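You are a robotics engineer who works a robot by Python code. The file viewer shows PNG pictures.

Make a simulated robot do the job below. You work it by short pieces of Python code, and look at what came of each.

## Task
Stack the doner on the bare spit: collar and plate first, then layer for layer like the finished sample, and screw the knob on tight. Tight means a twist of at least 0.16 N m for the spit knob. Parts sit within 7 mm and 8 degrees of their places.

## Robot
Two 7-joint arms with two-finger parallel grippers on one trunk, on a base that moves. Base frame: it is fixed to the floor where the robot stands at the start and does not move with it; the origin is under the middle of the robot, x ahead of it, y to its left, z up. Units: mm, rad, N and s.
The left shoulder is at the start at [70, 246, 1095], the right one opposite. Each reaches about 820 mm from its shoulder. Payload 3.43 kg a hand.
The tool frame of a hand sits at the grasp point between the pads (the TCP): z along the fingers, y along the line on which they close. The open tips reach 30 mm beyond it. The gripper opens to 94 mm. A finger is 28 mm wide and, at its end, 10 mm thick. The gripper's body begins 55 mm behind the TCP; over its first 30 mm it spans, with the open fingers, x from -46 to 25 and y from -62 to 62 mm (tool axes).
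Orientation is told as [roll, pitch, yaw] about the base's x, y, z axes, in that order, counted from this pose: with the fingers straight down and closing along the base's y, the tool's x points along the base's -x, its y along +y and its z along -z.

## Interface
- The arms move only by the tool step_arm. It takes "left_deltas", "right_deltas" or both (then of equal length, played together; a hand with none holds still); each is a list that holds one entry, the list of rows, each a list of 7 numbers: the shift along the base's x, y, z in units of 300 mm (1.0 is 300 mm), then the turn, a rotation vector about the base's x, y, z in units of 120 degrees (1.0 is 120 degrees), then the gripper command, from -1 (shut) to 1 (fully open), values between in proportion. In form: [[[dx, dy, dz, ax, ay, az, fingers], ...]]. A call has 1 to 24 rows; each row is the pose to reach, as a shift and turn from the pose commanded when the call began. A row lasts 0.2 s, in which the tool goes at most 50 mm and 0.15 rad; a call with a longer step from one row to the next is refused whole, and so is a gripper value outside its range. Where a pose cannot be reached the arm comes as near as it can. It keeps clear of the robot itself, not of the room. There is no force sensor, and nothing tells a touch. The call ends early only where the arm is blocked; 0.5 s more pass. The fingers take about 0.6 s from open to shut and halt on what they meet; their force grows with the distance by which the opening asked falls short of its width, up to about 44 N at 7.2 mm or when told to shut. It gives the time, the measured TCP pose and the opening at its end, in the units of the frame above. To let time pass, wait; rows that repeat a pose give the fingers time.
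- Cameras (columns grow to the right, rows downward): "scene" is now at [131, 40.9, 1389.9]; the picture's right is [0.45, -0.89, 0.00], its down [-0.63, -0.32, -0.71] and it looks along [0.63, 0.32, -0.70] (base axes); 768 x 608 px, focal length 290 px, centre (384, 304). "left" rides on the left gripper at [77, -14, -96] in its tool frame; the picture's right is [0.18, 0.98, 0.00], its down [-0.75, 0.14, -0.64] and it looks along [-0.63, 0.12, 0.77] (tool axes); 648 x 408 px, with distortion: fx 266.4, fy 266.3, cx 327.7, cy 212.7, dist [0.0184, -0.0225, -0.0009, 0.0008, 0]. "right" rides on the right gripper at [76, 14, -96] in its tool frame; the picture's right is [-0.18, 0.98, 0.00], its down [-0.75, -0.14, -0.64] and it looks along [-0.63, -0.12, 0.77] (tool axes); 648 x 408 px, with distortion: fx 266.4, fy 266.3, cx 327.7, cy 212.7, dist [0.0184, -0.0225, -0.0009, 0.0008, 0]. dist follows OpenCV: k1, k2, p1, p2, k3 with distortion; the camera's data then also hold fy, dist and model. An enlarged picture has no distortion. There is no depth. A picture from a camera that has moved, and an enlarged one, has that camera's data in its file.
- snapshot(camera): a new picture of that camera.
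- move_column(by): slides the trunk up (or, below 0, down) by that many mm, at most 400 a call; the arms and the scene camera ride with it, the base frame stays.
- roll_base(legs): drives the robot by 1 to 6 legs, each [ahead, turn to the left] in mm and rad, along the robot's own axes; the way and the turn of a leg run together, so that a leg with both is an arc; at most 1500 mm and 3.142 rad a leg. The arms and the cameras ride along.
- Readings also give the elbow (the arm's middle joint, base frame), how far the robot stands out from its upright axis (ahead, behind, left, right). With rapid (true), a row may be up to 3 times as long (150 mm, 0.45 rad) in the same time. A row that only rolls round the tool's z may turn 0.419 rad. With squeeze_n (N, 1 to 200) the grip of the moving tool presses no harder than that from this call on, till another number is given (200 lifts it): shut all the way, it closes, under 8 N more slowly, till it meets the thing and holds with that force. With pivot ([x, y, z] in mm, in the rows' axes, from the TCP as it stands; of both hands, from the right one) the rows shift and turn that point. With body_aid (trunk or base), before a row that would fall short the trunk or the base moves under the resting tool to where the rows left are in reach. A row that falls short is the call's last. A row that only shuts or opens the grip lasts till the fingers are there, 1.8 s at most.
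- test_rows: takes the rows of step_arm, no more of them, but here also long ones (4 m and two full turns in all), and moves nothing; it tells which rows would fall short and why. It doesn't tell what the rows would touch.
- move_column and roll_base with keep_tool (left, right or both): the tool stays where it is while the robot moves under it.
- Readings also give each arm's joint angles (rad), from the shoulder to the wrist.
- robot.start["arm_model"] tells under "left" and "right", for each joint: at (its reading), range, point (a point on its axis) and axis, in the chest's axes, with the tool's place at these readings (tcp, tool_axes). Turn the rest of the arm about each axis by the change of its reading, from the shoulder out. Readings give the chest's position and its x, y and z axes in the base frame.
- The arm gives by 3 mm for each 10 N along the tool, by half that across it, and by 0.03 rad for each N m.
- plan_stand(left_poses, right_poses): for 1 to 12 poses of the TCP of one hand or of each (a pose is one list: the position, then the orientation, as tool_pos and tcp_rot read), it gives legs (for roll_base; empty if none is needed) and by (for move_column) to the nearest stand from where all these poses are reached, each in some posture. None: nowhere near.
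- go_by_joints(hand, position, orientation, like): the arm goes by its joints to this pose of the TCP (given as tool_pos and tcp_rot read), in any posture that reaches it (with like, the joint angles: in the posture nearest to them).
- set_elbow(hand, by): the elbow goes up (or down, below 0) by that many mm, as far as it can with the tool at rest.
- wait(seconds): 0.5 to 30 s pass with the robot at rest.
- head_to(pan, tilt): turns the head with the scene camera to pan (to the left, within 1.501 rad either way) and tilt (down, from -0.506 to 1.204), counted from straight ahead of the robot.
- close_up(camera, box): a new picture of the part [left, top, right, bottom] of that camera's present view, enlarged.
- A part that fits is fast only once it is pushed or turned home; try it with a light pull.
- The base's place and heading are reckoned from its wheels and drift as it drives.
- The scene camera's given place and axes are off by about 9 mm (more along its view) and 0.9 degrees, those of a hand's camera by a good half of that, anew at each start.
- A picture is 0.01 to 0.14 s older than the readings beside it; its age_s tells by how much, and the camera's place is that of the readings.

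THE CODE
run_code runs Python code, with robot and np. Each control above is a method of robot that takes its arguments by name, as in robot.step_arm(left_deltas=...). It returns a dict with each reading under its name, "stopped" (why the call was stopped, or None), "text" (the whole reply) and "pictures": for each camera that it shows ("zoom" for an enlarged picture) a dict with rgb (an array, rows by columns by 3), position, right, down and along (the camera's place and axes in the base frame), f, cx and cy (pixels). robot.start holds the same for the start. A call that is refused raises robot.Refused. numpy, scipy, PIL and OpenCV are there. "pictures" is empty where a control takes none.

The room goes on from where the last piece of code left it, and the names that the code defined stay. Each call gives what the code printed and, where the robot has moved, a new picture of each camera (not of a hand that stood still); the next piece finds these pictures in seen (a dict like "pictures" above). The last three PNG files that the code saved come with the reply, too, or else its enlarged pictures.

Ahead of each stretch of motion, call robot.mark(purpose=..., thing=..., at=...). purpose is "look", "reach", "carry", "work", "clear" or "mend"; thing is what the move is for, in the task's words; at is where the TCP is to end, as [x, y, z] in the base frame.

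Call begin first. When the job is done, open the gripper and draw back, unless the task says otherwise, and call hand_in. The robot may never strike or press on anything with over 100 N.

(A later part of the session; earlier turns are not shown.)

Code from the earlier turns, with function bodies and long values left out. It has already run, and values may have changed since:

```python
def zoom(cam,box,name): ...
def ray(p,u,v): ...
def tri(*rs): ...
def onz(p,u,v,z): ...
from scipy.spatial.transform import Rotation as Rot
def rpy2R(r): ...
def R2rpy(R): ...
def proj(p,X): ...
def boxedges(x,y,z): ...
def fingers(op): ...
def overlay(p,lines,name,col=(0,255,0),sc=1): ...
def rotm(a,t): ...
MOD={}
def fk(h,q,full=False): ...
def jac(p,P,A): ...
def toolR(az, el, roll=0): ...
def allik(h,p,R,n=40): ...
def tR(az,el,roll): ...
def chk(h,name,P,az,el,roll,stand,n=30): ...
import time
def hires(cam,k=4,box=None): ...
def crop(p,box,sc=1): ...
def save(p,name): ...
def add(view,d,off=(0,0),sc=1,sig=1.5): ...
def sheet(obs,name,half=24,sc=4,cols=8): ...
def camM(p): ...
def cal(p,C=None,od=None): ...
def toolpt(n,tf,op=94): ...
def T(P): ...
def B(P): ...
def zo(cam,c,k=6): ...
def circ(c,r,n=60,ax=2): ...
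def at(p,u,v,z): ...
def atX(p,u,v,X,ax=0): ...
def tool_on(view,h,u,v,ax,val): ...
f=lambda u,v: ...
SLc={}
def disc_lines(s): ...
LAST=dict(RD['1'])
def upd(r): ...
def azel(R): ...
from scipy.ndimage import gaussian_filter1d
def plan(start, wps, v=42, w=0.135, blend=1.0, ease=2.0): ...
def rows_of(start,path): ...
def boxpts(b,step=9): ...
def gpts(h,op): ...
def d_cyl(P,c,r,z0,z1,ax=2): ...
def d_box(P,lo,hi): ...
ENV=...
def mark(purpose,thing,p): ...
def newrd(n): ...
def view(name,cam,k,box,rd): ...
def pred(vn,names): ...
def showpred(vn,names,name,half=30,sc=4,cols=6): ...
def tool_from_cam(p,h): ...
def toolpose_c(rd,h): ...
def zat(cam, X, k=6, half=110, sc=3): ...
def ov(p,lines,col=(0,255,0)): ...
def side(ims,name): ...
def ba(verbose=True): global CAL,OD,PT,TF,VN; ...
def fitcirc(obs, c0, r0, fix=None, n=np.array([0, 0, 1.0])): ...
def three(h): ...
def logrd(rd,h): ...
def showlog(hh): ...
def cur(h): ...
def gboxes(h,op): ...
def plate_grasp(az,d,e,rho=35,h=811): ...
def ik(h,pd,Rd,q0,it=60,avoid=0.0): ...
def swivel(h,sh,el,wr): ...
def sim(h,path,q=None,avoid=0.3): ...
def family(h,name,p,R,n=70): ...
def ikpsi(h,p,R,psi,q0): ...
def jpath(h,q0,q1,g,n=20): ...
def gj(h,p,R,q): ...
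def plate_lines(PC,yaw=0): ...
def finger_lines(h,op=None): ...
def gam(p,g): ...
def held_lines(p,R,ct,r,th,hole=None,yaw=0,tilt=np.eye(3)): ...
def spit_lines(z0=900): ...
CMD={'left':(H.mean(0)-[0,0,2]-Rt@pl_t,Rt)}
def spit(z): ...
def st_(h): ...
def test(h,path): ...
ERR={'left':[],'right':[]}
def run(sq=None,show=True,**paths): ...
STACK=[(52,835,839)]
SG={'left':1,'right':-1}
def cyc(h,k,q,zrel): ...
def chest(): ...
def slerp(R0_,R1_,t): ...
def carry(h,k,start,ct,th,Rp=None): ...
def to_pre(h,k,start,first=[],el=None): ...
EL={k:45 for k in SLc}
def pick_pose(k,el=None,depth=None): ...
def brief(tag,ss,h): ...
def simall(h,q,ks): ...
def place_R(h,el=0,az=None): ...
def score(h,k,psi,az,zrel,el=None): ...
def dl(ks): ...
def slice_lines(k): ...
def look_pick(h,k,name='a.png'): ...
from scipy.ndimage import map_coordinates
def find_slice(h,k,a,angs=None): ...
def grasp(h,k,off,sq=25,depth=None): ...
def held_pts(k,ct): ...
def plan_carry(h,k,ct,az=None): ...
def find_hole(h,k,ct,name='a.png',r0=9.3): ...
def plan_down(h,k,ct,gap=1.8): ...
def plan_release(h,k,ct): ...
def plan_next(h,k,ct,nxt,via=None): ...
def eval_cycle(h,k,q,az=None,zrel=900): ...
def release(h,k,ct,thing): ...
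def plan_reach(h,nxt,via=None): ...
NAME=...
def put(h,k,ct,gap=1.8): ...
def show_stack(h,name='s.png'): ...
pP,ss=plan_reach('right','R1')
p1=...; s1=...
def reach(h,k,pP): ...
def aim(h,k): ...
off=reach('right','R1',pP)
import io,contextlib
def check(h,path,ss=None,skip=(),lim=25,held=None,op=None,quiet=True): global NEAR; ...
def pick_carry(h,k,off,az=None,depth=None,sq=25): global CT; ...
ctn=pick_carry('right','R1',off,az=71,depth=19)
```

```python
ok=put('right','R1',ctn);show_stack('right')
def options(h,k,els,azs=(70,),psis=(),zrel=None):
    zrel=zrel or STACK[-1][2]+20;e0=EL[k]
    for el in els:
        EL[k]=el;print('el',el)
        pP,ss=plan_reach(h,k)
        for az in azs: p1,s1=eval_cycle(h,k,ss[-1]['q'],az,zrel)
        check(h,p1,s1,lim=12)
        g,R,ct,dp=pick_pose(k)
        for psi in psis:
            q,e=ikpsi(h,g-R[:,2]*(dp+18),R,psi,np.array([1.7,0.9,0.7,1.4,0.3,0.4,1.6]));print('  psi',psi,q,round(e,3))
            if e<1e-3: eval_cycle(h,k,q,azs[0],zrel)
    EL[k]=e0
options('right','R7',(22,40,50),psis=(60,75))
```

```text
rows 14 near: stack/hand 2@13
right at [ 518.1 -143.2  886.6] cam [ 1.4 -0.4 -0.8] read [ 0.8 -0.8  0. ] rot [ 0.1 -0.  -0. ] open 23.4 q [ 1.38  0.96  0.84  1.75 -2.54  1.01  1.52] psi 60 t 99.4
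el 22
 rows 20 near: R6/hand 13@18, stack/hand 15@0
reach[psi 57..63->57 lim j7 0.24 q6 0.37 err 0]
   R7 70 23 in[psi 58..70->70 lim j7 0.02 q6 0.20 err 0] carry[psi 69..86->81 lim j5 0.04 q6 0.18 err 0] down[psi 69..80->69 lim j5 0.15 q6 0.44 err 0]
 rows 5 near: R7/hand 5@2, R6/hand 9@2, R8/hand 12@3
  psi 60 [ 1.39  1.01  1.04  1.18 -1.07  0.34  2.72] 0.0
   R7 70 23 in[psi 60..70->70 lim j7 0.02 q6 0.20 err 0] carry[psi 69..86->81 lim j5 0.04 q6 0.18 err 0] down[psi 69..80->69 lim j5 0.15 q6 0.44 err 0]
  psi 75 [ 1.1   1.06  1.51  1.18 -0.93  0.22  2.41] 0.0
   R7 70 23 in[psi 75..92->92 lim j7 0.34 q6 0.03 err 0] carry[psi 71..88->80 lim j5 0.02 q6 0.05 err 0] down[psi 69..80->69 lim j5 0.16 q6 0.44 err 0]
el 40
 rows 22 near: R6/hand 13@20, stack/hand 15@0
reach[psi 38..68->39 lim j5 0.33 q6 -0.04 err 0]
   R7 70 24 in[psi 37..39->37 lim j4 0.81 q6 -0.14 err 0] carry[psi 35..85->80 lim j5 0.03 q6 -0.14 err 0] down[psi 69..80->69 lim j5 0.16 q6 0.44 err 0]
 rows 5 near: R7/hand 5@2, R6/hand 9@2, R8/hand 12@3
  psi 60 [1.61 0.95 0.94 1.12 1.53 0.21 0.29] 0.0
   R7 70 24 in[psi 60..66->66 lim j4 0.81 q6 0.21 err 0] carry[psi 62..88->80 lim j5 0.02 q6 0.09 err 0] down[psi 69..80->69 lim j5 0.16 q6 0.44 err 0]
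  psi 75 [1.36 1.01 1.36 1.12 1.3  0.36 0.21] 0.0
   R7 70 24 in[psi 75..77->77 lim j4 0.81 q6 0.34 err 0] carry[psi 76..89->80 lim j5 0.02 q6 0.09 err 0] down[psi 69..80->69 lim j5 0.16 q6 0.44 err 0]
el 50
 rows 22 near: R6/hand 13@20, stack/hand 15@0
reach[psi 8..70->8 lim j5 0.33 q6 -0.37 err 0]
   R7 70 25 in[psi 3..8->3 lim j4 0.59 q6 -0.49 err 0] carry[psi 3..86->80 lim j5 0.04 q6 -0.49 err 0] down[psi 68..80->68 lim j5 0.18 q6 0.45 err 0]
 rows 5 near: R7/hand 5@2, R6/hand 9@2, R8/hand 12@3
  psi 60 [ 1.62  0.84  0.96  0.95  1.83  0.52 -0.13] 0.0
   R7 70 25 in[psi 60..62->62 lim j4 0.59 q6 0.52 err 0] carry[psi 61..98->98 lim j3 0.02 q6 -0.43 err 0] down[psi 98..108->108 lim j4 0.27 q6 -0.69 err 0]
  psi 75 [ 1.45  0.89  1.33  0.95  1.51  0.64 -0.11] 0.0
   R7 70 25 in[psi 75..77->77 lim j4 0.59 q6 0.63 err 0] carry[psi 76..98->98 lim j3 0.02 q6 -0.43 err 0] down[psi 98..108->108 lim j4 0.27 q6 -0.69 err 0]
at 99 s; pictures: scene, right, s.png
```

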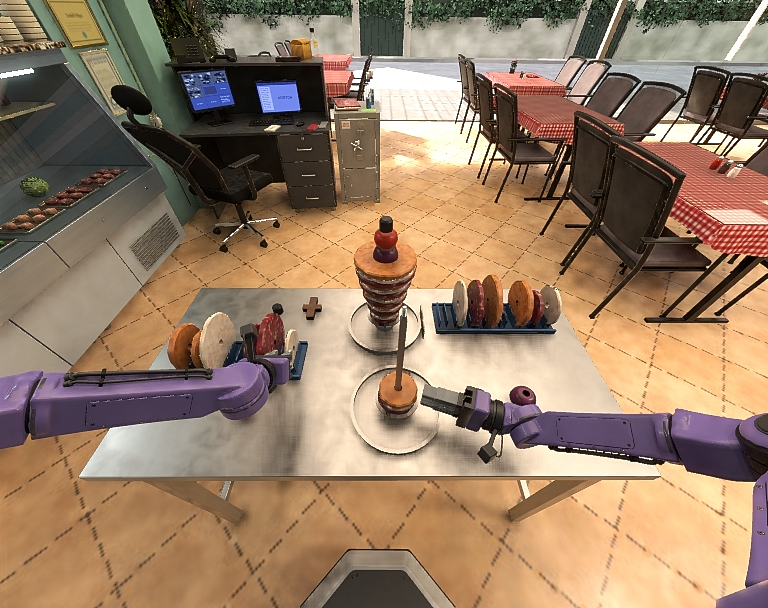

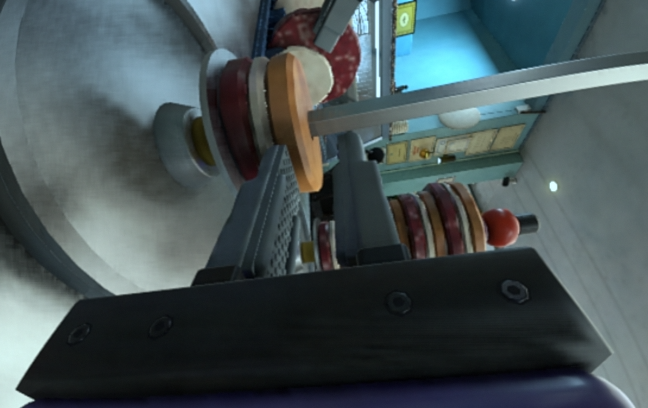

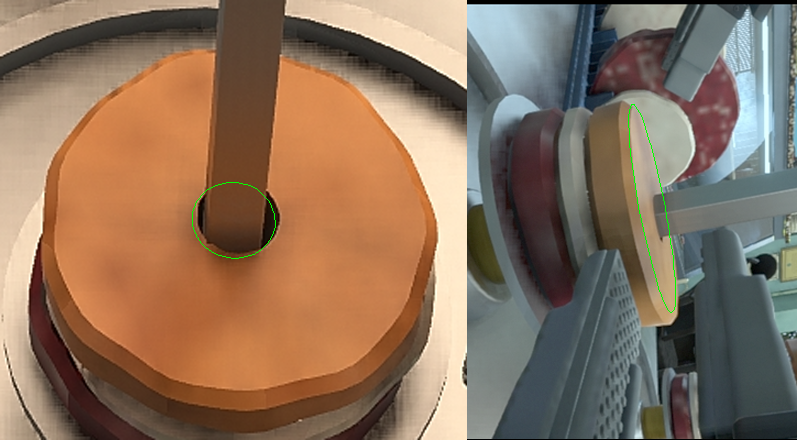

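```python
def oriR(a0,a1,t,tr=None):
    tr=t if tr is None else tr;return toolR(a0[0]+(a1[0]-a0[0])*t,a0[1]+(a1[1]-a0[1])*t,a0[2]+(a1[2]-a0[2])*tr)
RT_={'carry':0.5}
def carry(h,k,start,ct,th,Rp=None,tr=None):
    tr=RT_['carry'] if tr is None else tr
    g,R,_=start;Rp=place_R(h) if Rp is None else Rp;top=spit(1144+10+th/2)-Rp@ct;sg=SG[h];R_=SLc[k]['R'];a0,a1=azel(R),azel(Rp)
    nb=max([SLc[j]['c'][2]+SLc[j]['R'] for j in SLc if j in ENV and j!=k and j[0]==k[0]]+[820])
    dz=max(nb+R_+5-SLc[k]['c'][2],70)
    up=g+[-6,0,48];clear=g+[-20 if h=='left' else -75,0,dz if h=='left' else dz-35]
    near=top+[30 if h=='left' else 22,42*sg,16];mid=clear+(near-clear)*[0.5,0.5,0.62]
    return plan(start,[(up,R,0,28),(clear,oriR(a0,a1,0.10,0.03),0),(mid,oriR(a0,a1,0.6 if tr<0.5 else 0.5,tr),0),(near,oriR(a0,a1,0.96),0),(top,Rp,0,28)],v=46,w=0.143)
def reach_path(h,k,s,tr=0.5):
    g,R,ct,dp=pick_pose(k);op=SLc[k]['th']+13;pre=g-R[:,2]*(dp+18);Rp=s[1];a0,a1=azel(Rp),azel(R)
    v1=s[0]-Rp[:,2]*25+[18,0,45 if s[0][2]<930 else 10];v3=pre-R[:,2]*22+[0,0,22];v2=(v1+v3)/2+[-10,0,10]
    return plan(s,[(v1,oriR(a0,a1,0.12,0.14),op),(v2,oriR(a0,a1,0.5,tr),op),(v3,R,op),(pre,R,op,28)],v=46,w=0.143)
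def cost(h,ss):
    rg=MOD[h]['rg'];qs=np.array([s['q'] for s in ss]);m=np.minimum(qs-rg[:,0],rg[:,1]-qs).min()
    dq=np.abs(np.diff(qs,axis=0));ps=np.array([s['psi'] for s in ss])
    return 3*max(0,0.25-m)/0.25+max(0,dq.max()-0.22)*10+np.abs(np.diff(ps)).sum()/80+dq.sum()/15+max(s['e'] for s in ss)+2*max(0,0.35-abs(qs[-1,5]))/.35
def search(h,k,els,azs=(64,72),trs=(0.3,0.5,0.75),tcs=(0.2,0.5),q0=None):
    out=[];zrel=STACK[-1][2]+20;S=SLc[k]
    for el in els:
        EL[k]=el;g,R,ct,dp=pick_pose(k)
        for tr in (trs if q0 is None else (None,)):
            if q0 is None: p0=reach_path(h,k,st_(h),tr);s0=sim(h,p0)
            else: p0=[st_(h)];s0=sim(h,p0)
            s1=sim(h,plan(p0[-1],[(g,R,20,20)]),s0[-1]['q'])
            for az in azs:
                for tc in tcs:
                    p2=carry(h,k,(g,R,0),ct,S['th'],place_R(h,0,az),tc);s2=sim(h,p2,s1[-1]['q'])
                    s3=sim(h,plan(p2[-1],[(spit(zrel)-p2[-1][1]@ct,p2[-1][1],0,45)]),s2[-1]['q'])
                    c=cost(h,s0+s1+s2+s3)+2*max(0,0.35-abs(s2[-1]['q'][5]))/.35+(0.5 if len(p2)>24 else 0)+(0.5 if len(p0)>24 else 0)
                    out.append((c,el,tr,az,tc,len(p0),len(p2),brief('reach',s0+s1,h),brief('carry',s2+s3,h)))
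    out.sort(key=lambda x:x[0])
    for o in out[:4]: print('%.2f'%o[0],*o[1:])
    EL[k]=out[0][1];RT_['carry']=out[0][4];return out[0]
t=time.time();best=search('right','R7',(25,33,41,49));print(time.time()-t)
```

```text
2.41 33 0.3 72 0.2 21 24 reach[psi 51..66->59 lim j5 0.33 q6 -0.01 err 0] carry[psi 51..86->78 lim j4 0.30 q6 -0.80 err 0]
2.54 33 0.5 72 0.2 21 24 reach[psi 49..65->59 lim j5 0.33 q6 -0.01 err 0] carry[psi 51..87->80 lim j4 0.30 q6 -0.79 err 0]
3.82 41 0.3 72 0.2 22 24 reach[psi 36..68->39 lim j5 0.33 q6 -0.17 err 0] carry[psi 36..85->73 lim j4 0.30 q6 -0.85 err 0]
3.86 33 0.3 72 0.5 21 23 reach[psi 51..66->59 lim j5 0.33 q6 -0.01 err 0] carry[psi 51..86->72 lim j4 0.30 q6 -0.86 err 0]
4.0249738693237305
at 99 s; pictures: none, as the robot has not moved
```

```python
def do_reach(h,k,tr):
    pP=reach_path(h,k,st_(h),tr);ss=check(h,pP,lim=15);print(brief('reach',ss,h))
    if min([v[0] for v in NEAR.values()]+[99])<5: print('too tight, not run');return None
    return reach(h,k,pP)
off=do_reach('right','R7',0.3)
best=search('right','R7',(33,),azs=(64,72,80),tcs=(0.2,0.35,0.5),q0=1)
```

```text
rows 21 near: R6/hand 13@19
reach[psi 51..66->53 lim j5 0.33 q6 0.11 err 0]
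right at [ 760.6 -491.6  893.8] cam [ 0.4 -0.7 -0.6] read [ 1.  -0.1 -0.9] rot [-0.   0.3 -0.1] open 28.6 q [ 1.66  0.94  0.76  1.18 -0.39  0.11  2.34] psi 52 t 103.9
R7 n 10 width 16.2 centres [-0.62 -0.62 -0.62 -1.   -0.88 -0.75 -0.62 -0.5  -0.5  -0.5 ] Y -492.2 off tool 0.1
1.58 33 None 80 0.2 1 24 reach[psi 53..58->58 lim j7 0.64 q6 -0.01 err 0] carry[psi 51..86->79 lim j4 0.44 q6 -0.95 err 0]
1.62 33 None 80 0.35 1 24 reach[psi 53..58->58 lim j7 0.64 q6 -0.01 err 0] carry[psi 51..88->81 lim j4 0.44 q6 -0.94 err 0]
1.64 33 None 72 0.2 1 24 reach[psi 53..58->58 lim j7 0.64 q6 -0.01 err 0] carry[psi 51..86->79 lim j4 0.30 q6 -0.80 err 0]
1.69 33 None 72 0.35 1 23 reach[psi 53..58->58 lim j7 0.64 q6 -0.01 err 0] carry[psi 51..87->81 lim j4 0.30 q6 -0.78 err 0]
at 104 s; pictures: scene, right, p.png
```

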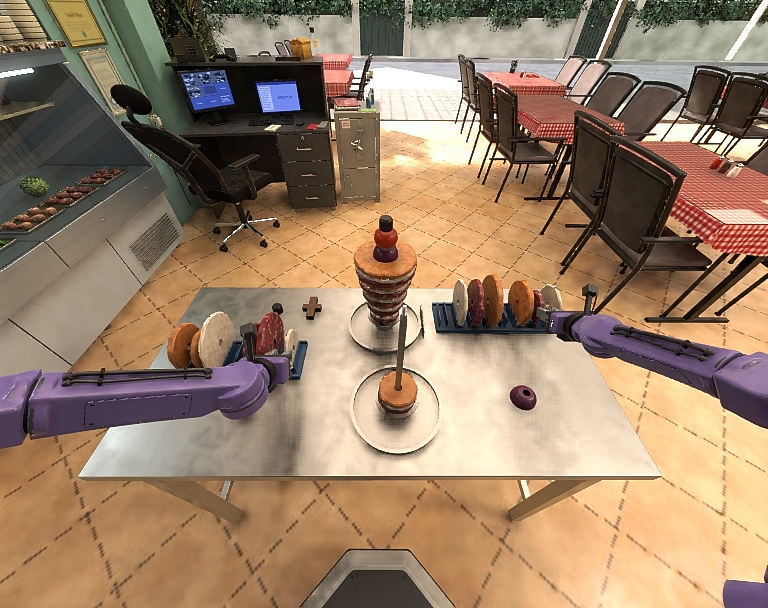

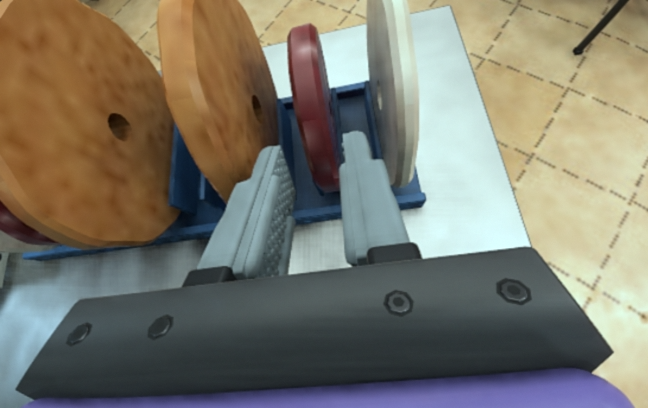

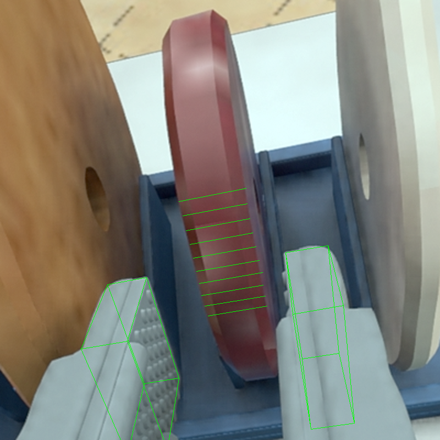

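```python
def reachable(h,path):
    idx=np.unique(np.linspace(0,len(path)-1,min(24,len(path))).round().astype(int));rows=rows_of(CMD[h],path)
    t=robot.test_rows(**{h+'_deltas':[[rows[i] for i in idx]]})['text']
    if 'every row is in reach' not in t: print(t);return False
    return True
def pick_carry(h,k,off,az=None,depth=None,sq=25):
    global CT
    ct=CT=grasp(h,k,off,sq=sq,depth=depth);op=LAST[h+'_opening']
    if not(-3.5<op-SLc[k]['th']<2.5): print('unexpected opening',op);return None
    return do_carry(h,k,ct,az)
def do_carry(h,k,ct,az):
    p2=plan_carry(h,k,ct,az)
    if min([v[0] for v in NEAR.values()]+[99])<6 or not reachable(h,p2): print('carry not run');return None
    mark("carry",NAME[k],spit(STACK[-1][2]+20)-p2[-1][1]@ct)
    run(**{h:p2});ENV.pop(k)
    return find_hole(h,k,ct)
ctn=pick_carry('right','R7',off,az=74,depth=21)
```

```text
rows 5 near: R7/hand 5@2
right at [ 793.3 -491.5  872.6] cam [-0.1 -0.8 -1.3] read [-0.2  0.  -0.5] rot [-0.1  0.2 -0.2] open 15.4 q [ 1.43  0.83  1.01  0.91 -0.41 -0.01  2.35] psi 58 t 106.5
 rows 24 near: R6/hand 14@1, R6/held 16@4, R8/hand 17@0
carry[psi 51..86->86 lim j4 0.34 q6 -0.58 err 0]
down[psi 79..86->79 lim j4 0.34 q6 -0.82 err 0]
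right at [ 530.7 -120.  1162. ] cam [ 0.6 -0.7  0.6] read [1.5 2.8 0.4] rot [ 0.2 -0.1  0. ] open 15.3 q [ 1.78  1.3   1.24  2.18  0.4  -0.52 -0.19] psi 84 t 112.0
R7 hole r 9.1 score 11.9 in hand [-1.95 -0.   60.05] off spit [ 1.75 -0.97]
at 112 s; pictures: scene, right, a.png
```

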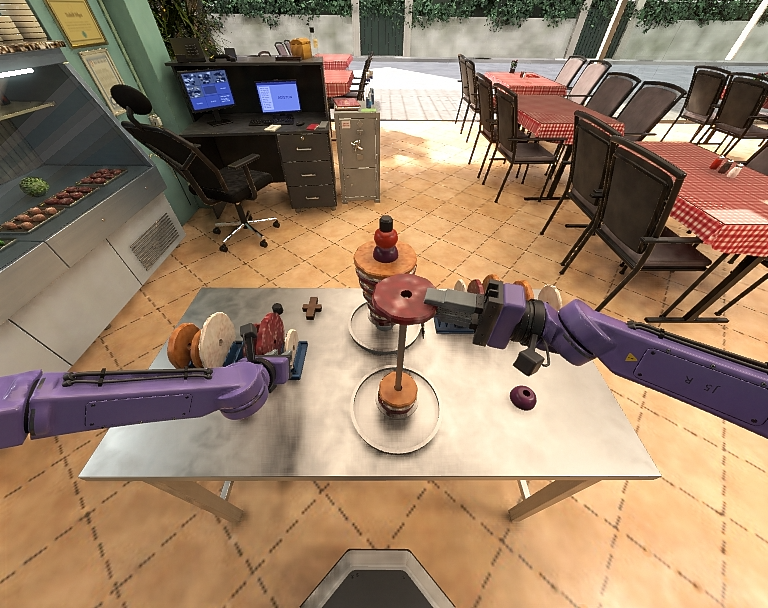

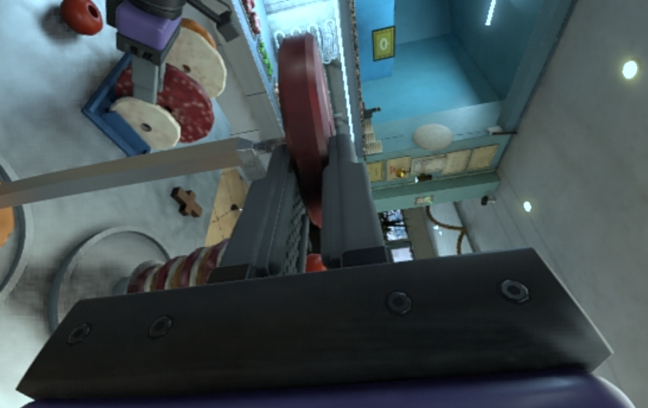

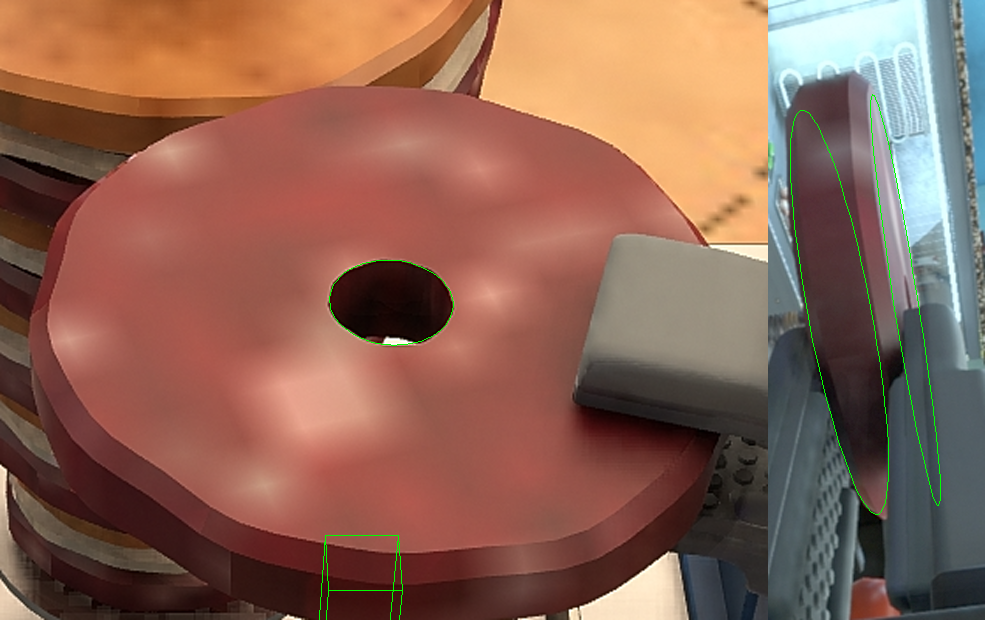

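```python
ok=put('right','R7',ctn);show_stack('right')
best=search('right','R8',(20,28,36,44),azs=(72,80))
bR=best
off=aim('left','L7')
best=search('left','L7',(40,),azs=(64,72,80,86),tcs=(0.2,0.35,0.5,0.7),q0=1)
```

```text
rows 13 near: stack/hand 2@12
right at [ 519.2 -153.1  902.6] cam [ 0.3 -1.  -0.6] read [ 0.2  0.2 -1.6] rot [-0.1 -0.  -0.1] open 23.4 q [ 1.11  1.1   1.25  1.76  0.71 -0.91 -0.81] psi 74 t 116.7
2.12 20 0.3 80 0.5 20 23 reach[psi 65..75->65 lim j4 0.59 q6 -0.90 err 0] carry[psi 65..85->71 lim j4 0.44 q6 -0.98 err 0]
2.15 20 0.3 72 0.5 20 22 reach[psi 65..75->65 lim j4 0.59 q6 -0.90 err 0] carry[psi 65..87->75 lim j4 0.30 q6 -0.81 err 0]
2.19 20 0.5 80 0.5 20 23 reach[psi 64..75->64 lim j4 0.59 q6 -0.90 err 0] carry[psi 65..85->70 lim j4 0.44 q6 -0.98 err 0]
2.22 20 0.5 72 0.5 20 22 reach[psi 64..75->64 lim j4 0.59 q6 -0.90 err 0] carry[psi 65..87->74 lim j4 0.30 q6 -0.81 err 0]
L7 n 10 width 12.2 centres [0.25 0.25 0.25 0.38 0.38 0.38 0.38 0.38 0.38 0.38] Y 215.7 off tool 0.3
1.92 40 None 86 0.2 1 26 reach[psi 69..71->69 lim j4 0.41 q6 1.01 err 0] carry[psi 69..80->73 lim j4 0.23 q6 -0.90 err 0]
1.93 40 None 86 0.35 1 25 reach[psi 69..71->69 lim j4 0.41 q6 1.01 err 0] carry[psi 69..80->78 lim j4 0.22 q6 -0.87 err 0]
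2.08 40 None 80 0.2 1 25 reach[psi 69..71->69 lim j4 0.41 q6 1.01 err 0] carry[psi 69..95->95 lim j4 0.22 q6 -0.66 err 0]
2.12 40 None 86 0.5 1 25 reach[psi 69..71->69 lim j4 0.41 q6 1.01 err 0] carry[psi 69..84->84 lim j4 0.20 q6 -0.84 err 0]
at 117 s; pictures: scene, right, s.png, p.png
```

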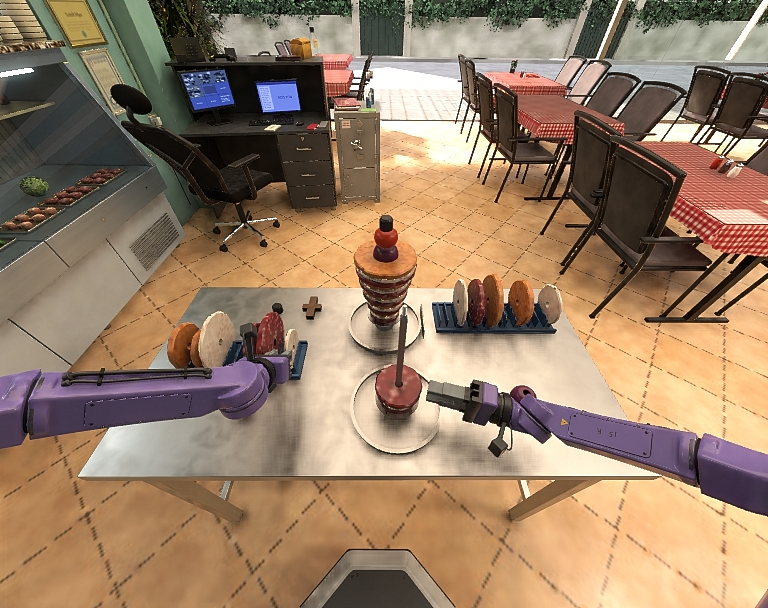

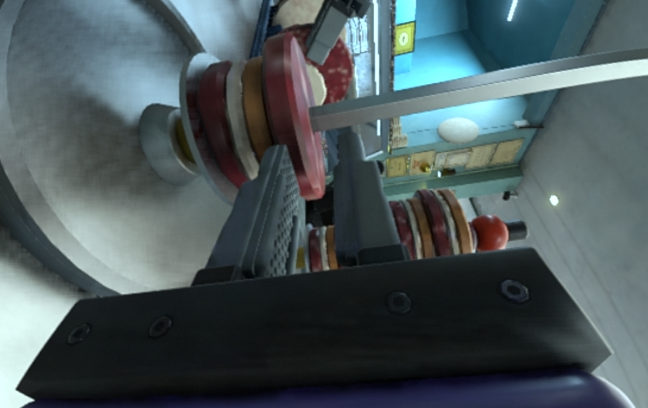

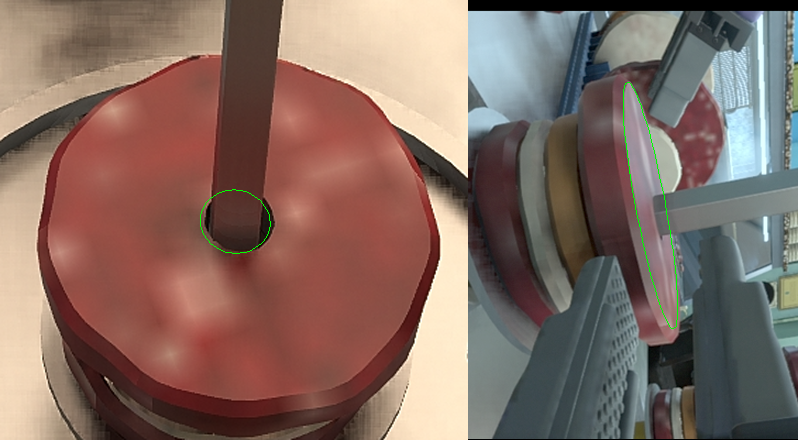

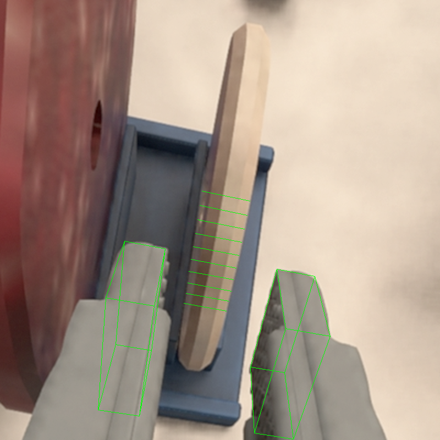

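```python
def fit24(start,path):
    if len(path)<=24: return path
    P=[start]+path
    w=np.array([max(np.linalg.norm(b[0]-a[0])/49,np.linalg.norm(Rot.from_matrix(b[1]@a[1].T).as_rotvec())/0.148) for a,b in zip(P[:-1],P[1:])])
    if w.sum()>23.3: return path
    lam=(24-w.sum())/(len(w)-w.sum());c=np.r_[0,np.cumsum(w+lam*(1-w))];out=[]
    for j in range(1,25):
        x=np.interp(j,c,np.arange(len(c)));i=min(int(x),len(w)-1);t=x-i;a,b=P[i],P[i+1]
        out.append((a[0]+(b[0]-a[0])*t,slerp(a[1],b[1],t),a[2]+(b[2]-a[2])*t))
    out[-1]=path[-1];return out
_carry=carry;_reach_path=reach_path
def carry(h,k,start,ct,th,Rp=None,tr=None): return fit24(start,_carry(h,k,start,ct+[-1.4,0,0],th,Rp,tr))
def reach_path(h,k,s,tr=0.5): return fit24(s,_reach_path(h,k,s,tr))
EL['R8']=22
offR=do_reach('right','R8',0.3)
RT_['carry']=0.2
ctn=pick_carry('left','L7',-0.7,az=86,depth=21)
```

```text
rows 20 near: 
reach[psi 70..75->75 lim j4 0.59 q6 -0.90 err 0]
right at [ 743.4 -537.5  889.2] cam [-0.4 -0.2 -0.6] read [ 0.6  1.2 -0.2] rot [-0.1 -0.1  0.1] open 23.4 q [ 1.12  1.11  1.5   1.13  1.67 -0.15  0.  ] psi 73 t 121.1
R8 n 8 width 12.6 centres [-6.25 -3.12 -3.25 -3.25 -3.12 -3.25 -3.62 -3.62] Y -540.8 off tool -3.1
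 rows 5 near: L7/hand 5@2
left at [638.2 214.6 878.5] cam [1.8 0.8 1.7] read [1.6 0.2 1.6] rot [-0.2  0.1  0.3] open 9.2 q [ 1.65  0.93  0.9   1.96 -0.01  1.01  1.53] psi 69 t 123.3
 rows 24 near: L6/hand 18@1
carry[psi 69..80->75 lim j4 0.23 q6 -0.68 err 0]
down[psi 75..76->75 lim j4 0.52 q6 -0.88 err 0]
left at [ 541.8   -1.6 1159. ] cam [-1.8 -1.6  1. ] read [ 0.3 -0.7  0.6] rot [-0.2  0.4 -0.3] open 9.1 q [ 1.83  0.96  1.18  2.    0.62 -0.62 -0.29] psi 78 t 128.6
L7 hole r 9.1 score 11.6 in hand [-2.4   0.   60.35] off spit [0.99 0.22]
at 129 s; pictures: scene, right, left, p.png, a.png
```

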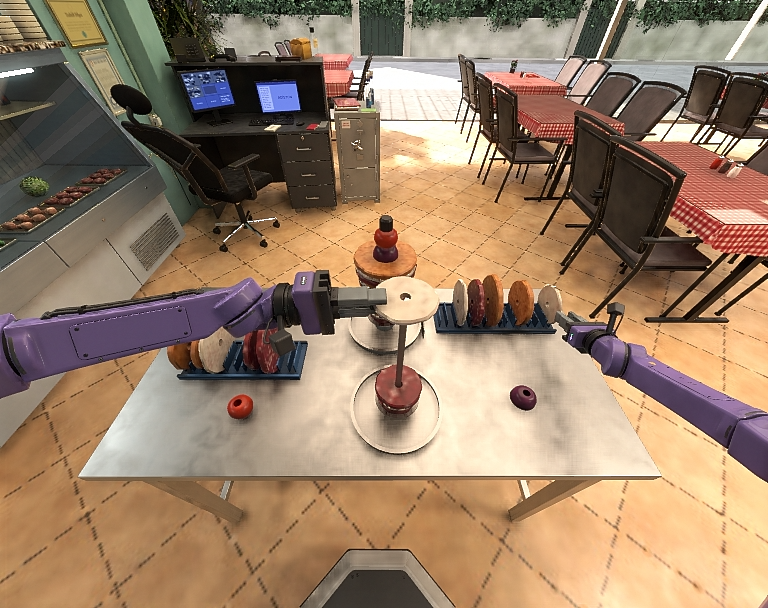

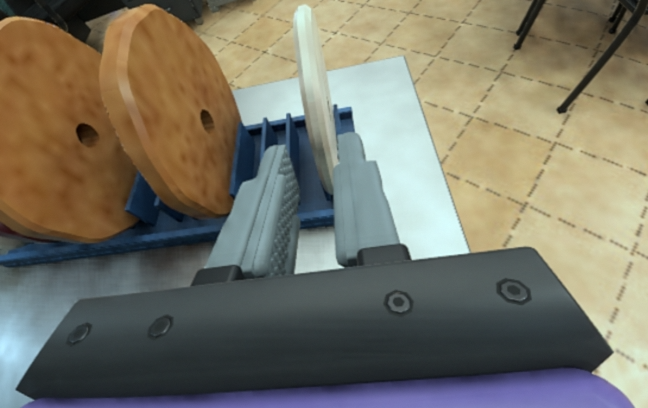

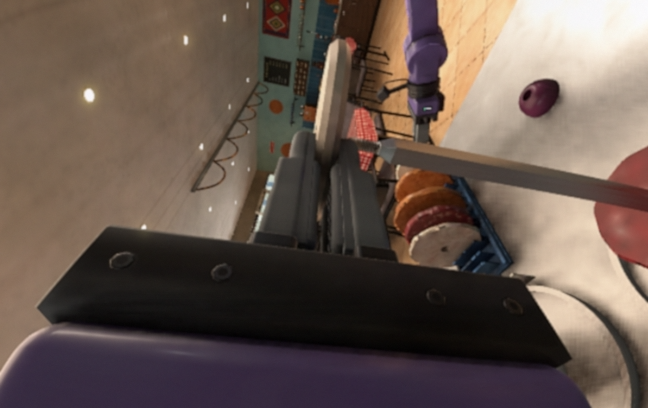

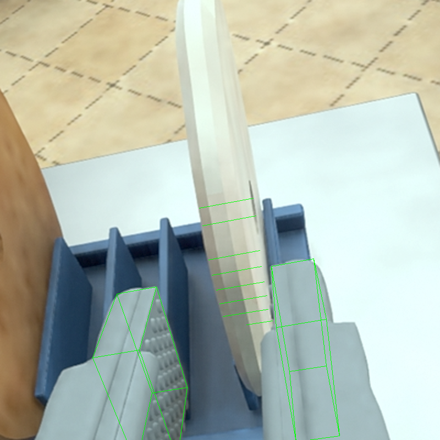

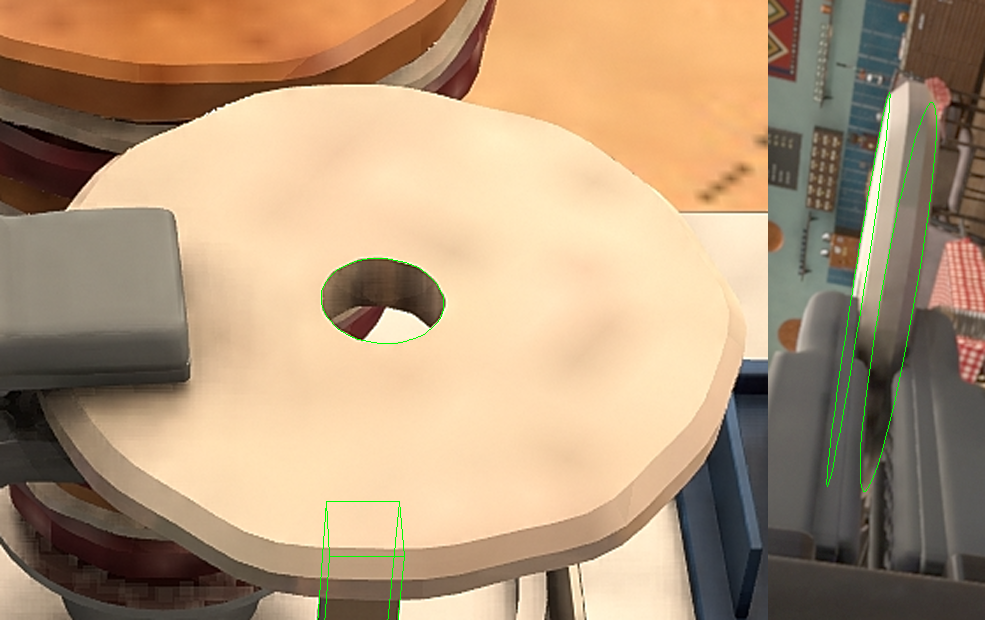

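```python
_put=put
def put(h,k,ct,gap=1.8):
    p3,z=plan_down(h,k,ct,gap);ss=check(h,p3,op=SLc[k]['th'],lim=30)
    if min([v[0] for n,v in NEAR.items() if n[0]!='stack']+[99])<6 or not reachable(h,p3): print('down not run');return False
    with contextlib.redirect_stdout(io.StringIO()) as o: ok=_put(h,k,ct,gap)
    print(''.join(l+'\n' for l in o.getvalue().splitlines() if 'near' not in l),end='');return ok
ok=put('left','L7',ctn);show_stack('left')
best=search('left','L2',(25,35,45,55),azs=(72,86))
```

```text
rows 13 near: stack/hand 2@12, spit/hand 22@3
left at [538.3  33.2 915.6] cam [-0.2 -1.   0.6] read [-0.6 -1.1  0.5] rot [-0.3  0.4 -0.3] open 17.3 q [ 1.25  0.83  1.17  1.62  0.69 -0.94 -0.67] psi 75 t 133.3
6.91 55 0.75 86 0.2 24 24 reach[psi 20..75->23 lim j1 0.14 q6 -0.92 err 0] carry[psi 15..54->51 lim j1 0.03 q6 -1.11 err 0]
6.98 55 0.75 86 0.5 24 24 reach[psi 20..75->23 lim j1 0.14 q6 -0.92 err 0] carry[psi 14..40->38 lim j1 0.02 q6 -1.28 err 0]
7.34 55 0.5 72 0.2 24 24 reach[psi 19..75->22 lim j1 0.10 q6 -0.92 err 0] carry[psi 11..29->29 lim j1 0.03 q6 -1.41 err 0]
7.43 55 0.75 72 0.2 24 24 reach[psi 20..75->23 lim j1 0.14 q6 -0.92 err 0] carry[psi 15..30->29 lim j1 0.02 q6 -1.41 err 0]
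at 133 s; pictures: scene, left, s.png
```

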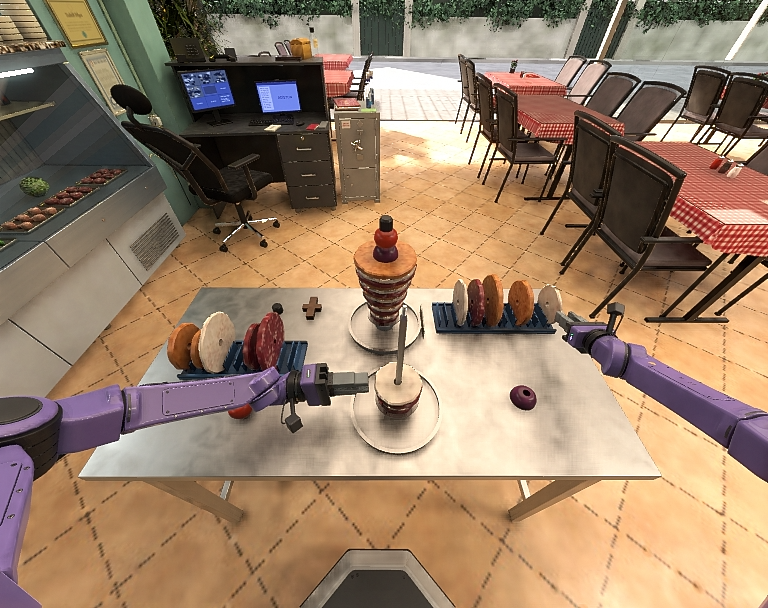

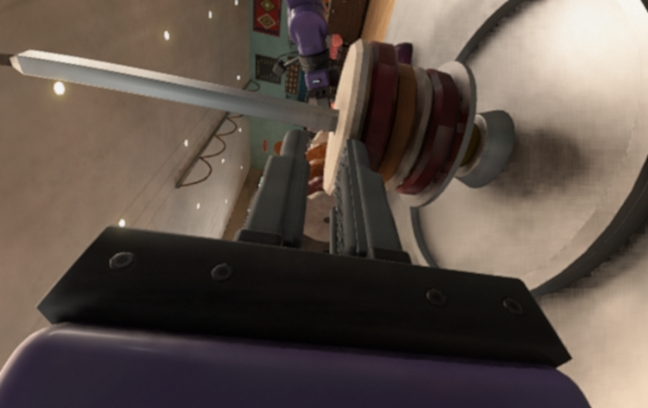

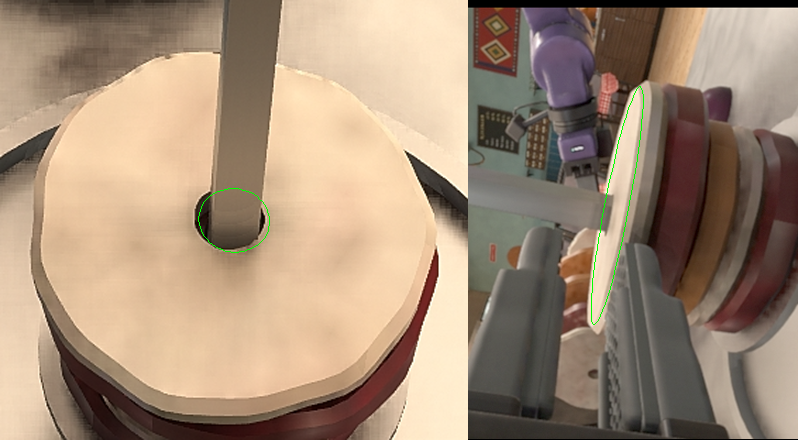

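```python
def jsearch(h,k,els,psis,azs=(72,86),tcs=(0.2,0.5),back=22,upz=22,show=4):
    out=[];zrel=STACK[-1][2]+20;S=SLc[k];qn=np.array(LAST[h+'_joint angles'])
    for el in els:
        EL[k]=el;g,R,ct,dp=pick_pose(k);pj=g-R[:,2]*(dp+18+back)+[0,0,upz]
        for psi in psis:
            seen_=[]
            for q0 in ([1.9,1.1,0.7,1.8,0,0.5,1.6],[1.9,1.1,0.7,1.8,1.8,-0.5,-0.5],[1.9,1.1,0.7,1.8,-2,-0.5,-1],[1.9,1.1,0.7,1.8,1.3,0.5,0]):
                q,e=ikpsi(h,pj,R,psi,np.array(q0,float))
                if e>1e-3 or any(np.abs(q-x).max()<.05 for x in seen_): continue
                seen_.append(q);s1=sim(h,plan((pj,R,20),[(g,R,20,25)]),q)
                for az in azs:
                    for tc in tcs:
                        p2=carry(h,k,(g,R,0),ct,S['th'],place_R(h,0,az),tc);s2=sim(h,p2,s1[-1]['q'])
                        s3=sim(h,plan(p2[-1],[(spit(zrel)-p2[-1][1]@ct,p2[-1][1],0,45)]),s2[-1]['q'])
                        c=cost(h,s1+s2+s3)+2*max(0,0.35-abs(s2[-1]['q'][5]))/.35+(0.5 if len(p2)>24 else 0)+np.abs(q-qn).sum()/15
                        out.append((c,el,psi,az,tc,len(p2),q,brief('carry',s1+s2+s3,h),pj,R))
    out.sort(key=lambda x:x[0])
    for o in out[:show]: print('%.2f'%o[0],*o[1:8])
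    o=out[0];EL[k]=o[1];RT_['carry']=o[4];return out
t=time.time();J=jsearch('left','L2',(25,36,46),(45,60,75,88));print(time.time()-t)
o=J[0];pJ,sJ=jpath('left',np.array(LAST['left_joint angles']),o[6],17);check('left',pJ,sJ,lim=50);print([x[0].round() for x in pJ[::3]])
```

```text
5.42 25 60 86 0.5 24 [ 0.12  1.72  2.3   1.99 -0.85  0.51  2.22] carry[psi 61..90->81 lim j3 0.21 q6 -0.84 err 0]
6.25 25 60 72 0.5 23 [ 0.12  1.72  2.3   1.99 -0.85  0.51  2.22] carry[psi 61..130->130 lim j3 0.16 q6 -0.58 err 0]
6.50 46 60 86 0.5 24 [ 2.91  1.27 -0.27  1.93  0.87  0.39  0.84] carry[psi 25..63->35 lim j1 0.03 q6 -1.33 err 0]
6.66 46 60 86 0.2 24 [ 2.91  1.27 -0.27  1.93  0.87  0.39  0.84] carry[psi 26..63->44 lim j1 0.03 q6 -1.20 err 0]
13.735670804977417
 rows 20 near: tomato/hand -19@13, table/hand 2@11, L3/hand 7@16, stack/hand 14@0, L6/hand 25@11, L5/hand 31@13, lrack/hand 32@12, tomato/arm 32@6, L2/hand 35@17, divL5/hand 39@13, L6/arm 40@0, divL3/hand 40@15, L1/hand 41@19, tray/hand 42@4, divL4/hand 42@14, divL6/hand 43@11, divL7/hand 47@10, table/arm 49@7
[array([537.,  33., 915.]), array([543.,  75., 877.]), array([550., 136., 842.]), array([556., 214., 819.]), array([559., 300., 817.]), array([563., 379., 842.]), array([570., 435., 892.])]
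at 133 s; pictures: none, as the robot has not moved
```

```python
ROLL={k:0 for k in SLc}
def pick_pose(k,el=None,depth=None):
    s=SLc[k];depth=depth or (21 if s['R']<55 else 24);R=toolR(0,el or EL[k],ROLL[k]);d=s['R']-depth+29.5
    return s['c']-R[:,2]*d,R,np.array([0,0,d]),depth
def oriR(a0,a1,t,tr=None):
    tr=t if tr is None else tr;d=(a1[2]-a0[2]+180)%360-180
    return toolR(a0[0]+(a1[0]-a0[0])*t,a0[1]+(a1[1]-a0[1])*t,a0[2]+d*tr)
for roll in (0,180):
    ROLL['L2']=roll;print('roll',roll);best=search('left','L2',(50,62,74,85),azs=(72,86))
```

```text
roll 0
5.96 85 0.3 86 0.2 24 24 reach[psi -31..75->-31 lim j7 0.27 q6 -1.15 err 0] carry[psi -31..50->47 lim j1 0.10 q6 -1.16 err 0]
6.03 85 0.5 86 0.2 24 24 reach[psi -31..75->-31 lim j7 0.27 q6 -1.14 err 0] carry[psi -30..52->49 lim j1 0.10 q6 -1.13 err 0]
6.15 85 0.75 86 0.2 24 24 reach[psi -30..75->-30 lim j7 0.26 q6 -1.14 err 0] carry[psi -30..54->52 lim j1 0.09 q6 -1.11 err 0]
6.20 74 0.5 86 0.2 24 24 reach[psi -24..75->-24 lim j1 0.33 q6 -0.89 err 0] carry[psi -24..54->52 lim j1 0.08 q6 -1.11 err 0]
roll 180
4.78 85 0.75 86 0.2 20 24 reach[psi 12..76->12 lim j1 0.41 q6 -1.06 err 0] carry[psi 13..69->67 lim j1 0.09 q6 -1.02 err 0]
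4.88 85 0.5 86 0.2 18 24 reach[psi 12..76->12 lim j1 0.42 q6 -1.06 err 0] carry[psi 12..69->67 lim j1 0.09 q6 -1.02 err 0]
5.15 85 0.75 86 0.5 20 21 reach[psi 12..76->12 lim j1 0.41 q6 -1.06 err 0] carry[psi 13..71->69 lim j1 0.06 q6 -1.02 err 0]
5.18 85 0.3 86 0.2 18 24 reach[psi 11..76->11 lim j1 0.42 q6 -1.06 err 0] carry[psi 11..69->67 lim j1 0.09 q6 -1.01 err 0]
at 133 s; pictures: none, as the robot has not moved
```

```python
ROLL['L2']=180
J=jsearch('left','L2',(62,74,85),(15,30,45,60),azs=(86,),back=22,upz=22)
o=J[0];pJ,sJ=jpath('left',np.array(LAST['left_joint angles']),o[6],17);check('left',pJ,sJ,lim=50);print([x[0].round() for x in pJ[::3]])
for el in (70,85):
    EL['L2']=el;pP=reach_path('left','L2',st_('left'),0.6);ss=check('left',pP,lim=30);print(brief('reach',ss,'left'))
    g,R,ct,dp=pick_pose('L2');p1=plan(pP[-1],[(g,R,27,20)]);s1=check('left',p1,sim('left',p1,ss[-1]['q']),lim=15)
    p2=carry('left','L2',(g,R,0),ct,16,place_R('left',0,86),0.2);s2=check('left',p2,sim('left',p2,s1[-1]['q']),held=held_pts('L2',ct),op=16,skip=('L2','divL2','lrack','table'))
    for x in s2[::3]: print(x['q'],round(x['psi']))
```

```text
1.58 85 60 86 0.5 21 [ 1.99  0.9   0.77  1.14 -0.73 -1.42  0.48] carry[psi 55..89->89 lim j4 0.52 q6 -1.42 err 0]
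1.58 85 60 86 0.2 24 [ 1.99  0.9   0.77  1.14 -0.73 -1.42  0.48] carry[psi 55..86->85 lim j4 0.52 q6 -1.41 err 0]
1.66 74 60 86 0.5 21 [ 2.24  1.05  0.53  1.46 -0.95 -1.09  0.5 ] carry[psi 52..85->85 lim j1 0.39 q6 -1.18 err 0]
1.70 85 45 86 0.2 24 [ 2.12  0.78  0.46  1.14 -0.52 -1.28  0.35] carry[psi 41..80->78 lim j1 0.35 q6 -1.27 err 0]
 rows 20 near: L6/hand -8@12, L3/hand -5@17, L5/hand -4@14, L6/arm 4@6, stack/hand 14@0, L5/arm 29@7, L3/arm 33@11, L2/hand 43@18, L1/hand 47@19
[array([537.,  33., 915.]), array([552.,  67., 909.]), array([571., 112., 902.]), array([596., 170., 899.]), array([623., 241., 905.]), array([650., 324., 927.]), array([670., 414., 966.])]
 rows 18 near: L3/hand 7@14, L1/hand 13@17, stack/hand 15@0, L2/hand 18@17, L6/hand 27@9
reach[psi 18..76->18 lim j1 0.33 q6 -0.92 err 0]
 rows 5 near: L2/hand 5@4, L1/hand 9@2, L3/hand 10@3
 rows 24 near: spit/held 11@19, L3/held 12@5, L3/hand 14@0, L1/hand 14@0, spit/hand 23@23
[ 2.18  0.59 -0.03  1.39 -0.17 -0.47 -0.18] 17
[ 2.46  0.6  -0.12  1.54 -0.18 -0.56 -0.18] 21
[ 2.82  0.75 -0.13  1.73 -0.2  -0.6  -0.32] 37
[ 2.95  0.82 -0.12  1.92  0.3  -0.54 -0.92] 44
[ 2.88  0.83  0.01  1.98  0.68 -0.65 -1.13] 46
[ 2.72  0.79  0.19  1.95  0.87 -0.82 -0.81] 46
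[ 2.53  0.77  0.4   1.94  1.07 -0.91 -0.59] 48
[ 2.34  0.73  0.6   1.98  1.26 -0.91 -0.57] 52
 rows 18 near: L3/hand 6@14, L1/hand 13@17, stack/hand 16@0, L2/hand 18@17, L6/hand 20@9
reach[psi 13..76->13 lim j1 0.42 q6 -1.06 err 0]
 rows 5 near: L2/hand 5@4, L1/hand 9@2, L3/hand 9@4
 rows 24 near: L3/held 12@5, L3/hand 13@0, spit/held 13@19, L1/hand 14@0, spit/hand 23@23
[ 1.99  0.48  0.02  1.04  0.03 -0.98 -0.03] 12
[ 2.29  0.51 -0.05  1.24 -0.01 -1.01 -0.04] 16
[ 2.66  0.62 -0.05  1.54 -0.07 -0.89 -0.2 ] 29
[ 2.86  0.86  0.04  1.82 -0.1  -0.69 -0.44] 48
[ 2.8   1.04  0.24  1.94 -0.03 -0.64 -0.54] 61
[ 2.58  1.01  0.47  1.92  0.27 -0.75 -0.38] 62
[ 2.34  0.97  0.7   1.92  0.59 -0.76 -0.31] 64
[ 2.1   0.91  0.91  1.98  0.85 -0.72 -0.4 ] 68
at 133 s; pictures: none, as the robot has not moved
```

```python
def _reach_path(h,k,s,tr=0.5):
    g,R,ct,dp=pick_pose(k);op=SLc[k]['th']+13;pre=g-R[:,2]*(dp+18);Rp=s[1];a0,a1=azel(Rp),azel(R)
    v1=s[0]-Rp[:,2]*25+[18,0,45 if s[0][2]<930 else 10];v3=pre-R[:,2]*22+[0,0,22];v2=(v1+v3)/2+[-10,0,10]
    if EL[k]>55:
        nb=max([SLc[j]['c'][2]+SLc[j]['R'] for j in SLc if j in ENV and j[0]==k[0] and abs(SLc[j]['c'][1])<=abs(SLc[k]['c'][1])])
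        v3=pre-R[:,2]*max(25,(nb+62-pre[2])/-R[2,2]);v2=(v1+v3)/2+[-10,0,25]
    return plan(s,[(v1,oriR(a0,a1,0.12,0.14),op),(v2,oriR(a0,a1,0.5,tr),op),(v3,R,op),(pre,R,op,28)],v=46,w=0.143)
def find_slice(h,k,a,angs=None):
    s=SLc[k];q=cal(a);im=a['rgb'].astype(float);w=(im[...,0]-im[...,2])/(im[...,0]+im[...,2]+10)
    ys=np.arange(-22,22.01,0.25);res=[];pts=[];sg=1 if ROLL[k]==0 else -1
    for th in np.radians(angs if angs is not None else EL[k]+sg*np.arange(-12,25 if sg>0 else 45,4)):
        P=s['c']+np.array([-np.cos(th),0,np.sin(th)])*(s['R']-3)+np.outer(ys,[0,1,0]);uv=proj(q,B(P))
        m=map_coordinates(w,[uv[:,1]-.5,uv[:,0]-.5],order=1,mode='nearest')
        mid=np.median(m[np.abs(ys)<3]);on=m>(min(mid*0.35,0.06) if s['col']=='w' else mid*0.55)
        i=j=int(np.argmax(gaussian_filter1d(on*1.,16)-np.abs(ys)/60))
        while i>0 and on[i-1]: i-=1
        while j<len(ys)-1 and on[j+1]: j+=1
        if abs(ys[j]-ys[i]-s['th'])<3.5: res.append((ys[i],ys[j]));pts.append(np.array([P[i],P[j]]))
    res=np.array(res)
    if not len(res): print('slice not found');return None,[]
    wd=np.median(res[:,1]-res[:,0]);yc=s['c'][1]+np.median(res.mean(1));p,R=tool_from_cam(a,h);p=T(p)
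    dy=T(q['position'])[1]-yc
    if abs(dy)>s['th']/2: yc-=np.sign(dy)*max(0,wd-s['th'])/2
    print(k,'n',len(res),'width %.1f'%wd,'centres',res.mean(1),'Y %.1f'%yc,'off tool %.1f'%(yc-p[1]))
    return yc-p[1],pts
def aim(h,k):
    s=SLc[k];g,R,ct,dp=pick_pose(k)
    a=zat(h,s['c']-R[:,2]*s['R']*0.7+R[:,0]*s['R']*0.2,2,(200,200),2);off,pts=find_slice(h,k,a)
    side([ov(gam(a,0.75),pts+finger_lines(h)).resize((440,440))],'p.png');return off
EL['L2']=85
off=do_reach('left','L2',0.6)
best=search('left','L2',(85,),azs=(78,86),tcs=(0.2,0.35,0.5),q0=1)
```

```text
rows 19 near: L3/hand 11@17, L1/hand 13@18
reach[psi 15..76->15 lim j1 0.32 q6 -1.10 err 0]
left at [675.8 444.8 938.7] cam [ 0.  -1.5  0.7] read [0.  0.2 0.6] rot [-0.1  0.2  0.3] open 28.3 q [ 2.09  0.48 -0.01  1.1   0.02 -1.03  0.01] psi 13 t 137.4
L2 n 15 width 16.0 centres [-1.25 -1.25 -1.12 -1.   -1.12 -1.25 -1.25 -1.12 -1.25 -1.25 -1.12 -1.12 -1.12 -1.   -1.  ] Y 443.7 off tool 0.3
3.30 85 None 86 0.35 1 22 reach[psi 13..13->13 lim j1 0.87 q6 -1.03 err 0] carry[psi 13..70->68 lim j1 0.09 q6 -1.02 err 0]
3.36 85 None 86 0.2 1 24 reach[psi 13..13->13 lim j1 0.87 q6 -1.03 err 0] carry[psi 13..69->67 lim j1 0.09 q6 -1.02 err 0]
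3.74 85 None 86 0.5 1 21 reach[psi 13..13->13 lim j1 0.87 q6 -1.03 err 0] carry[psi 13..71->70 lim j1 0.06 q6 -1.02 err 0]
4.18 85 None 78 0.2 1 24 reach[psi 13..13->13 lim j1 0.87 q6 -1.03 err 0] carry[psi 13..79->78 lim j1 0.03 q6 -1.02 err 0]
at 137 s; pictures: scene, left, p.png
```

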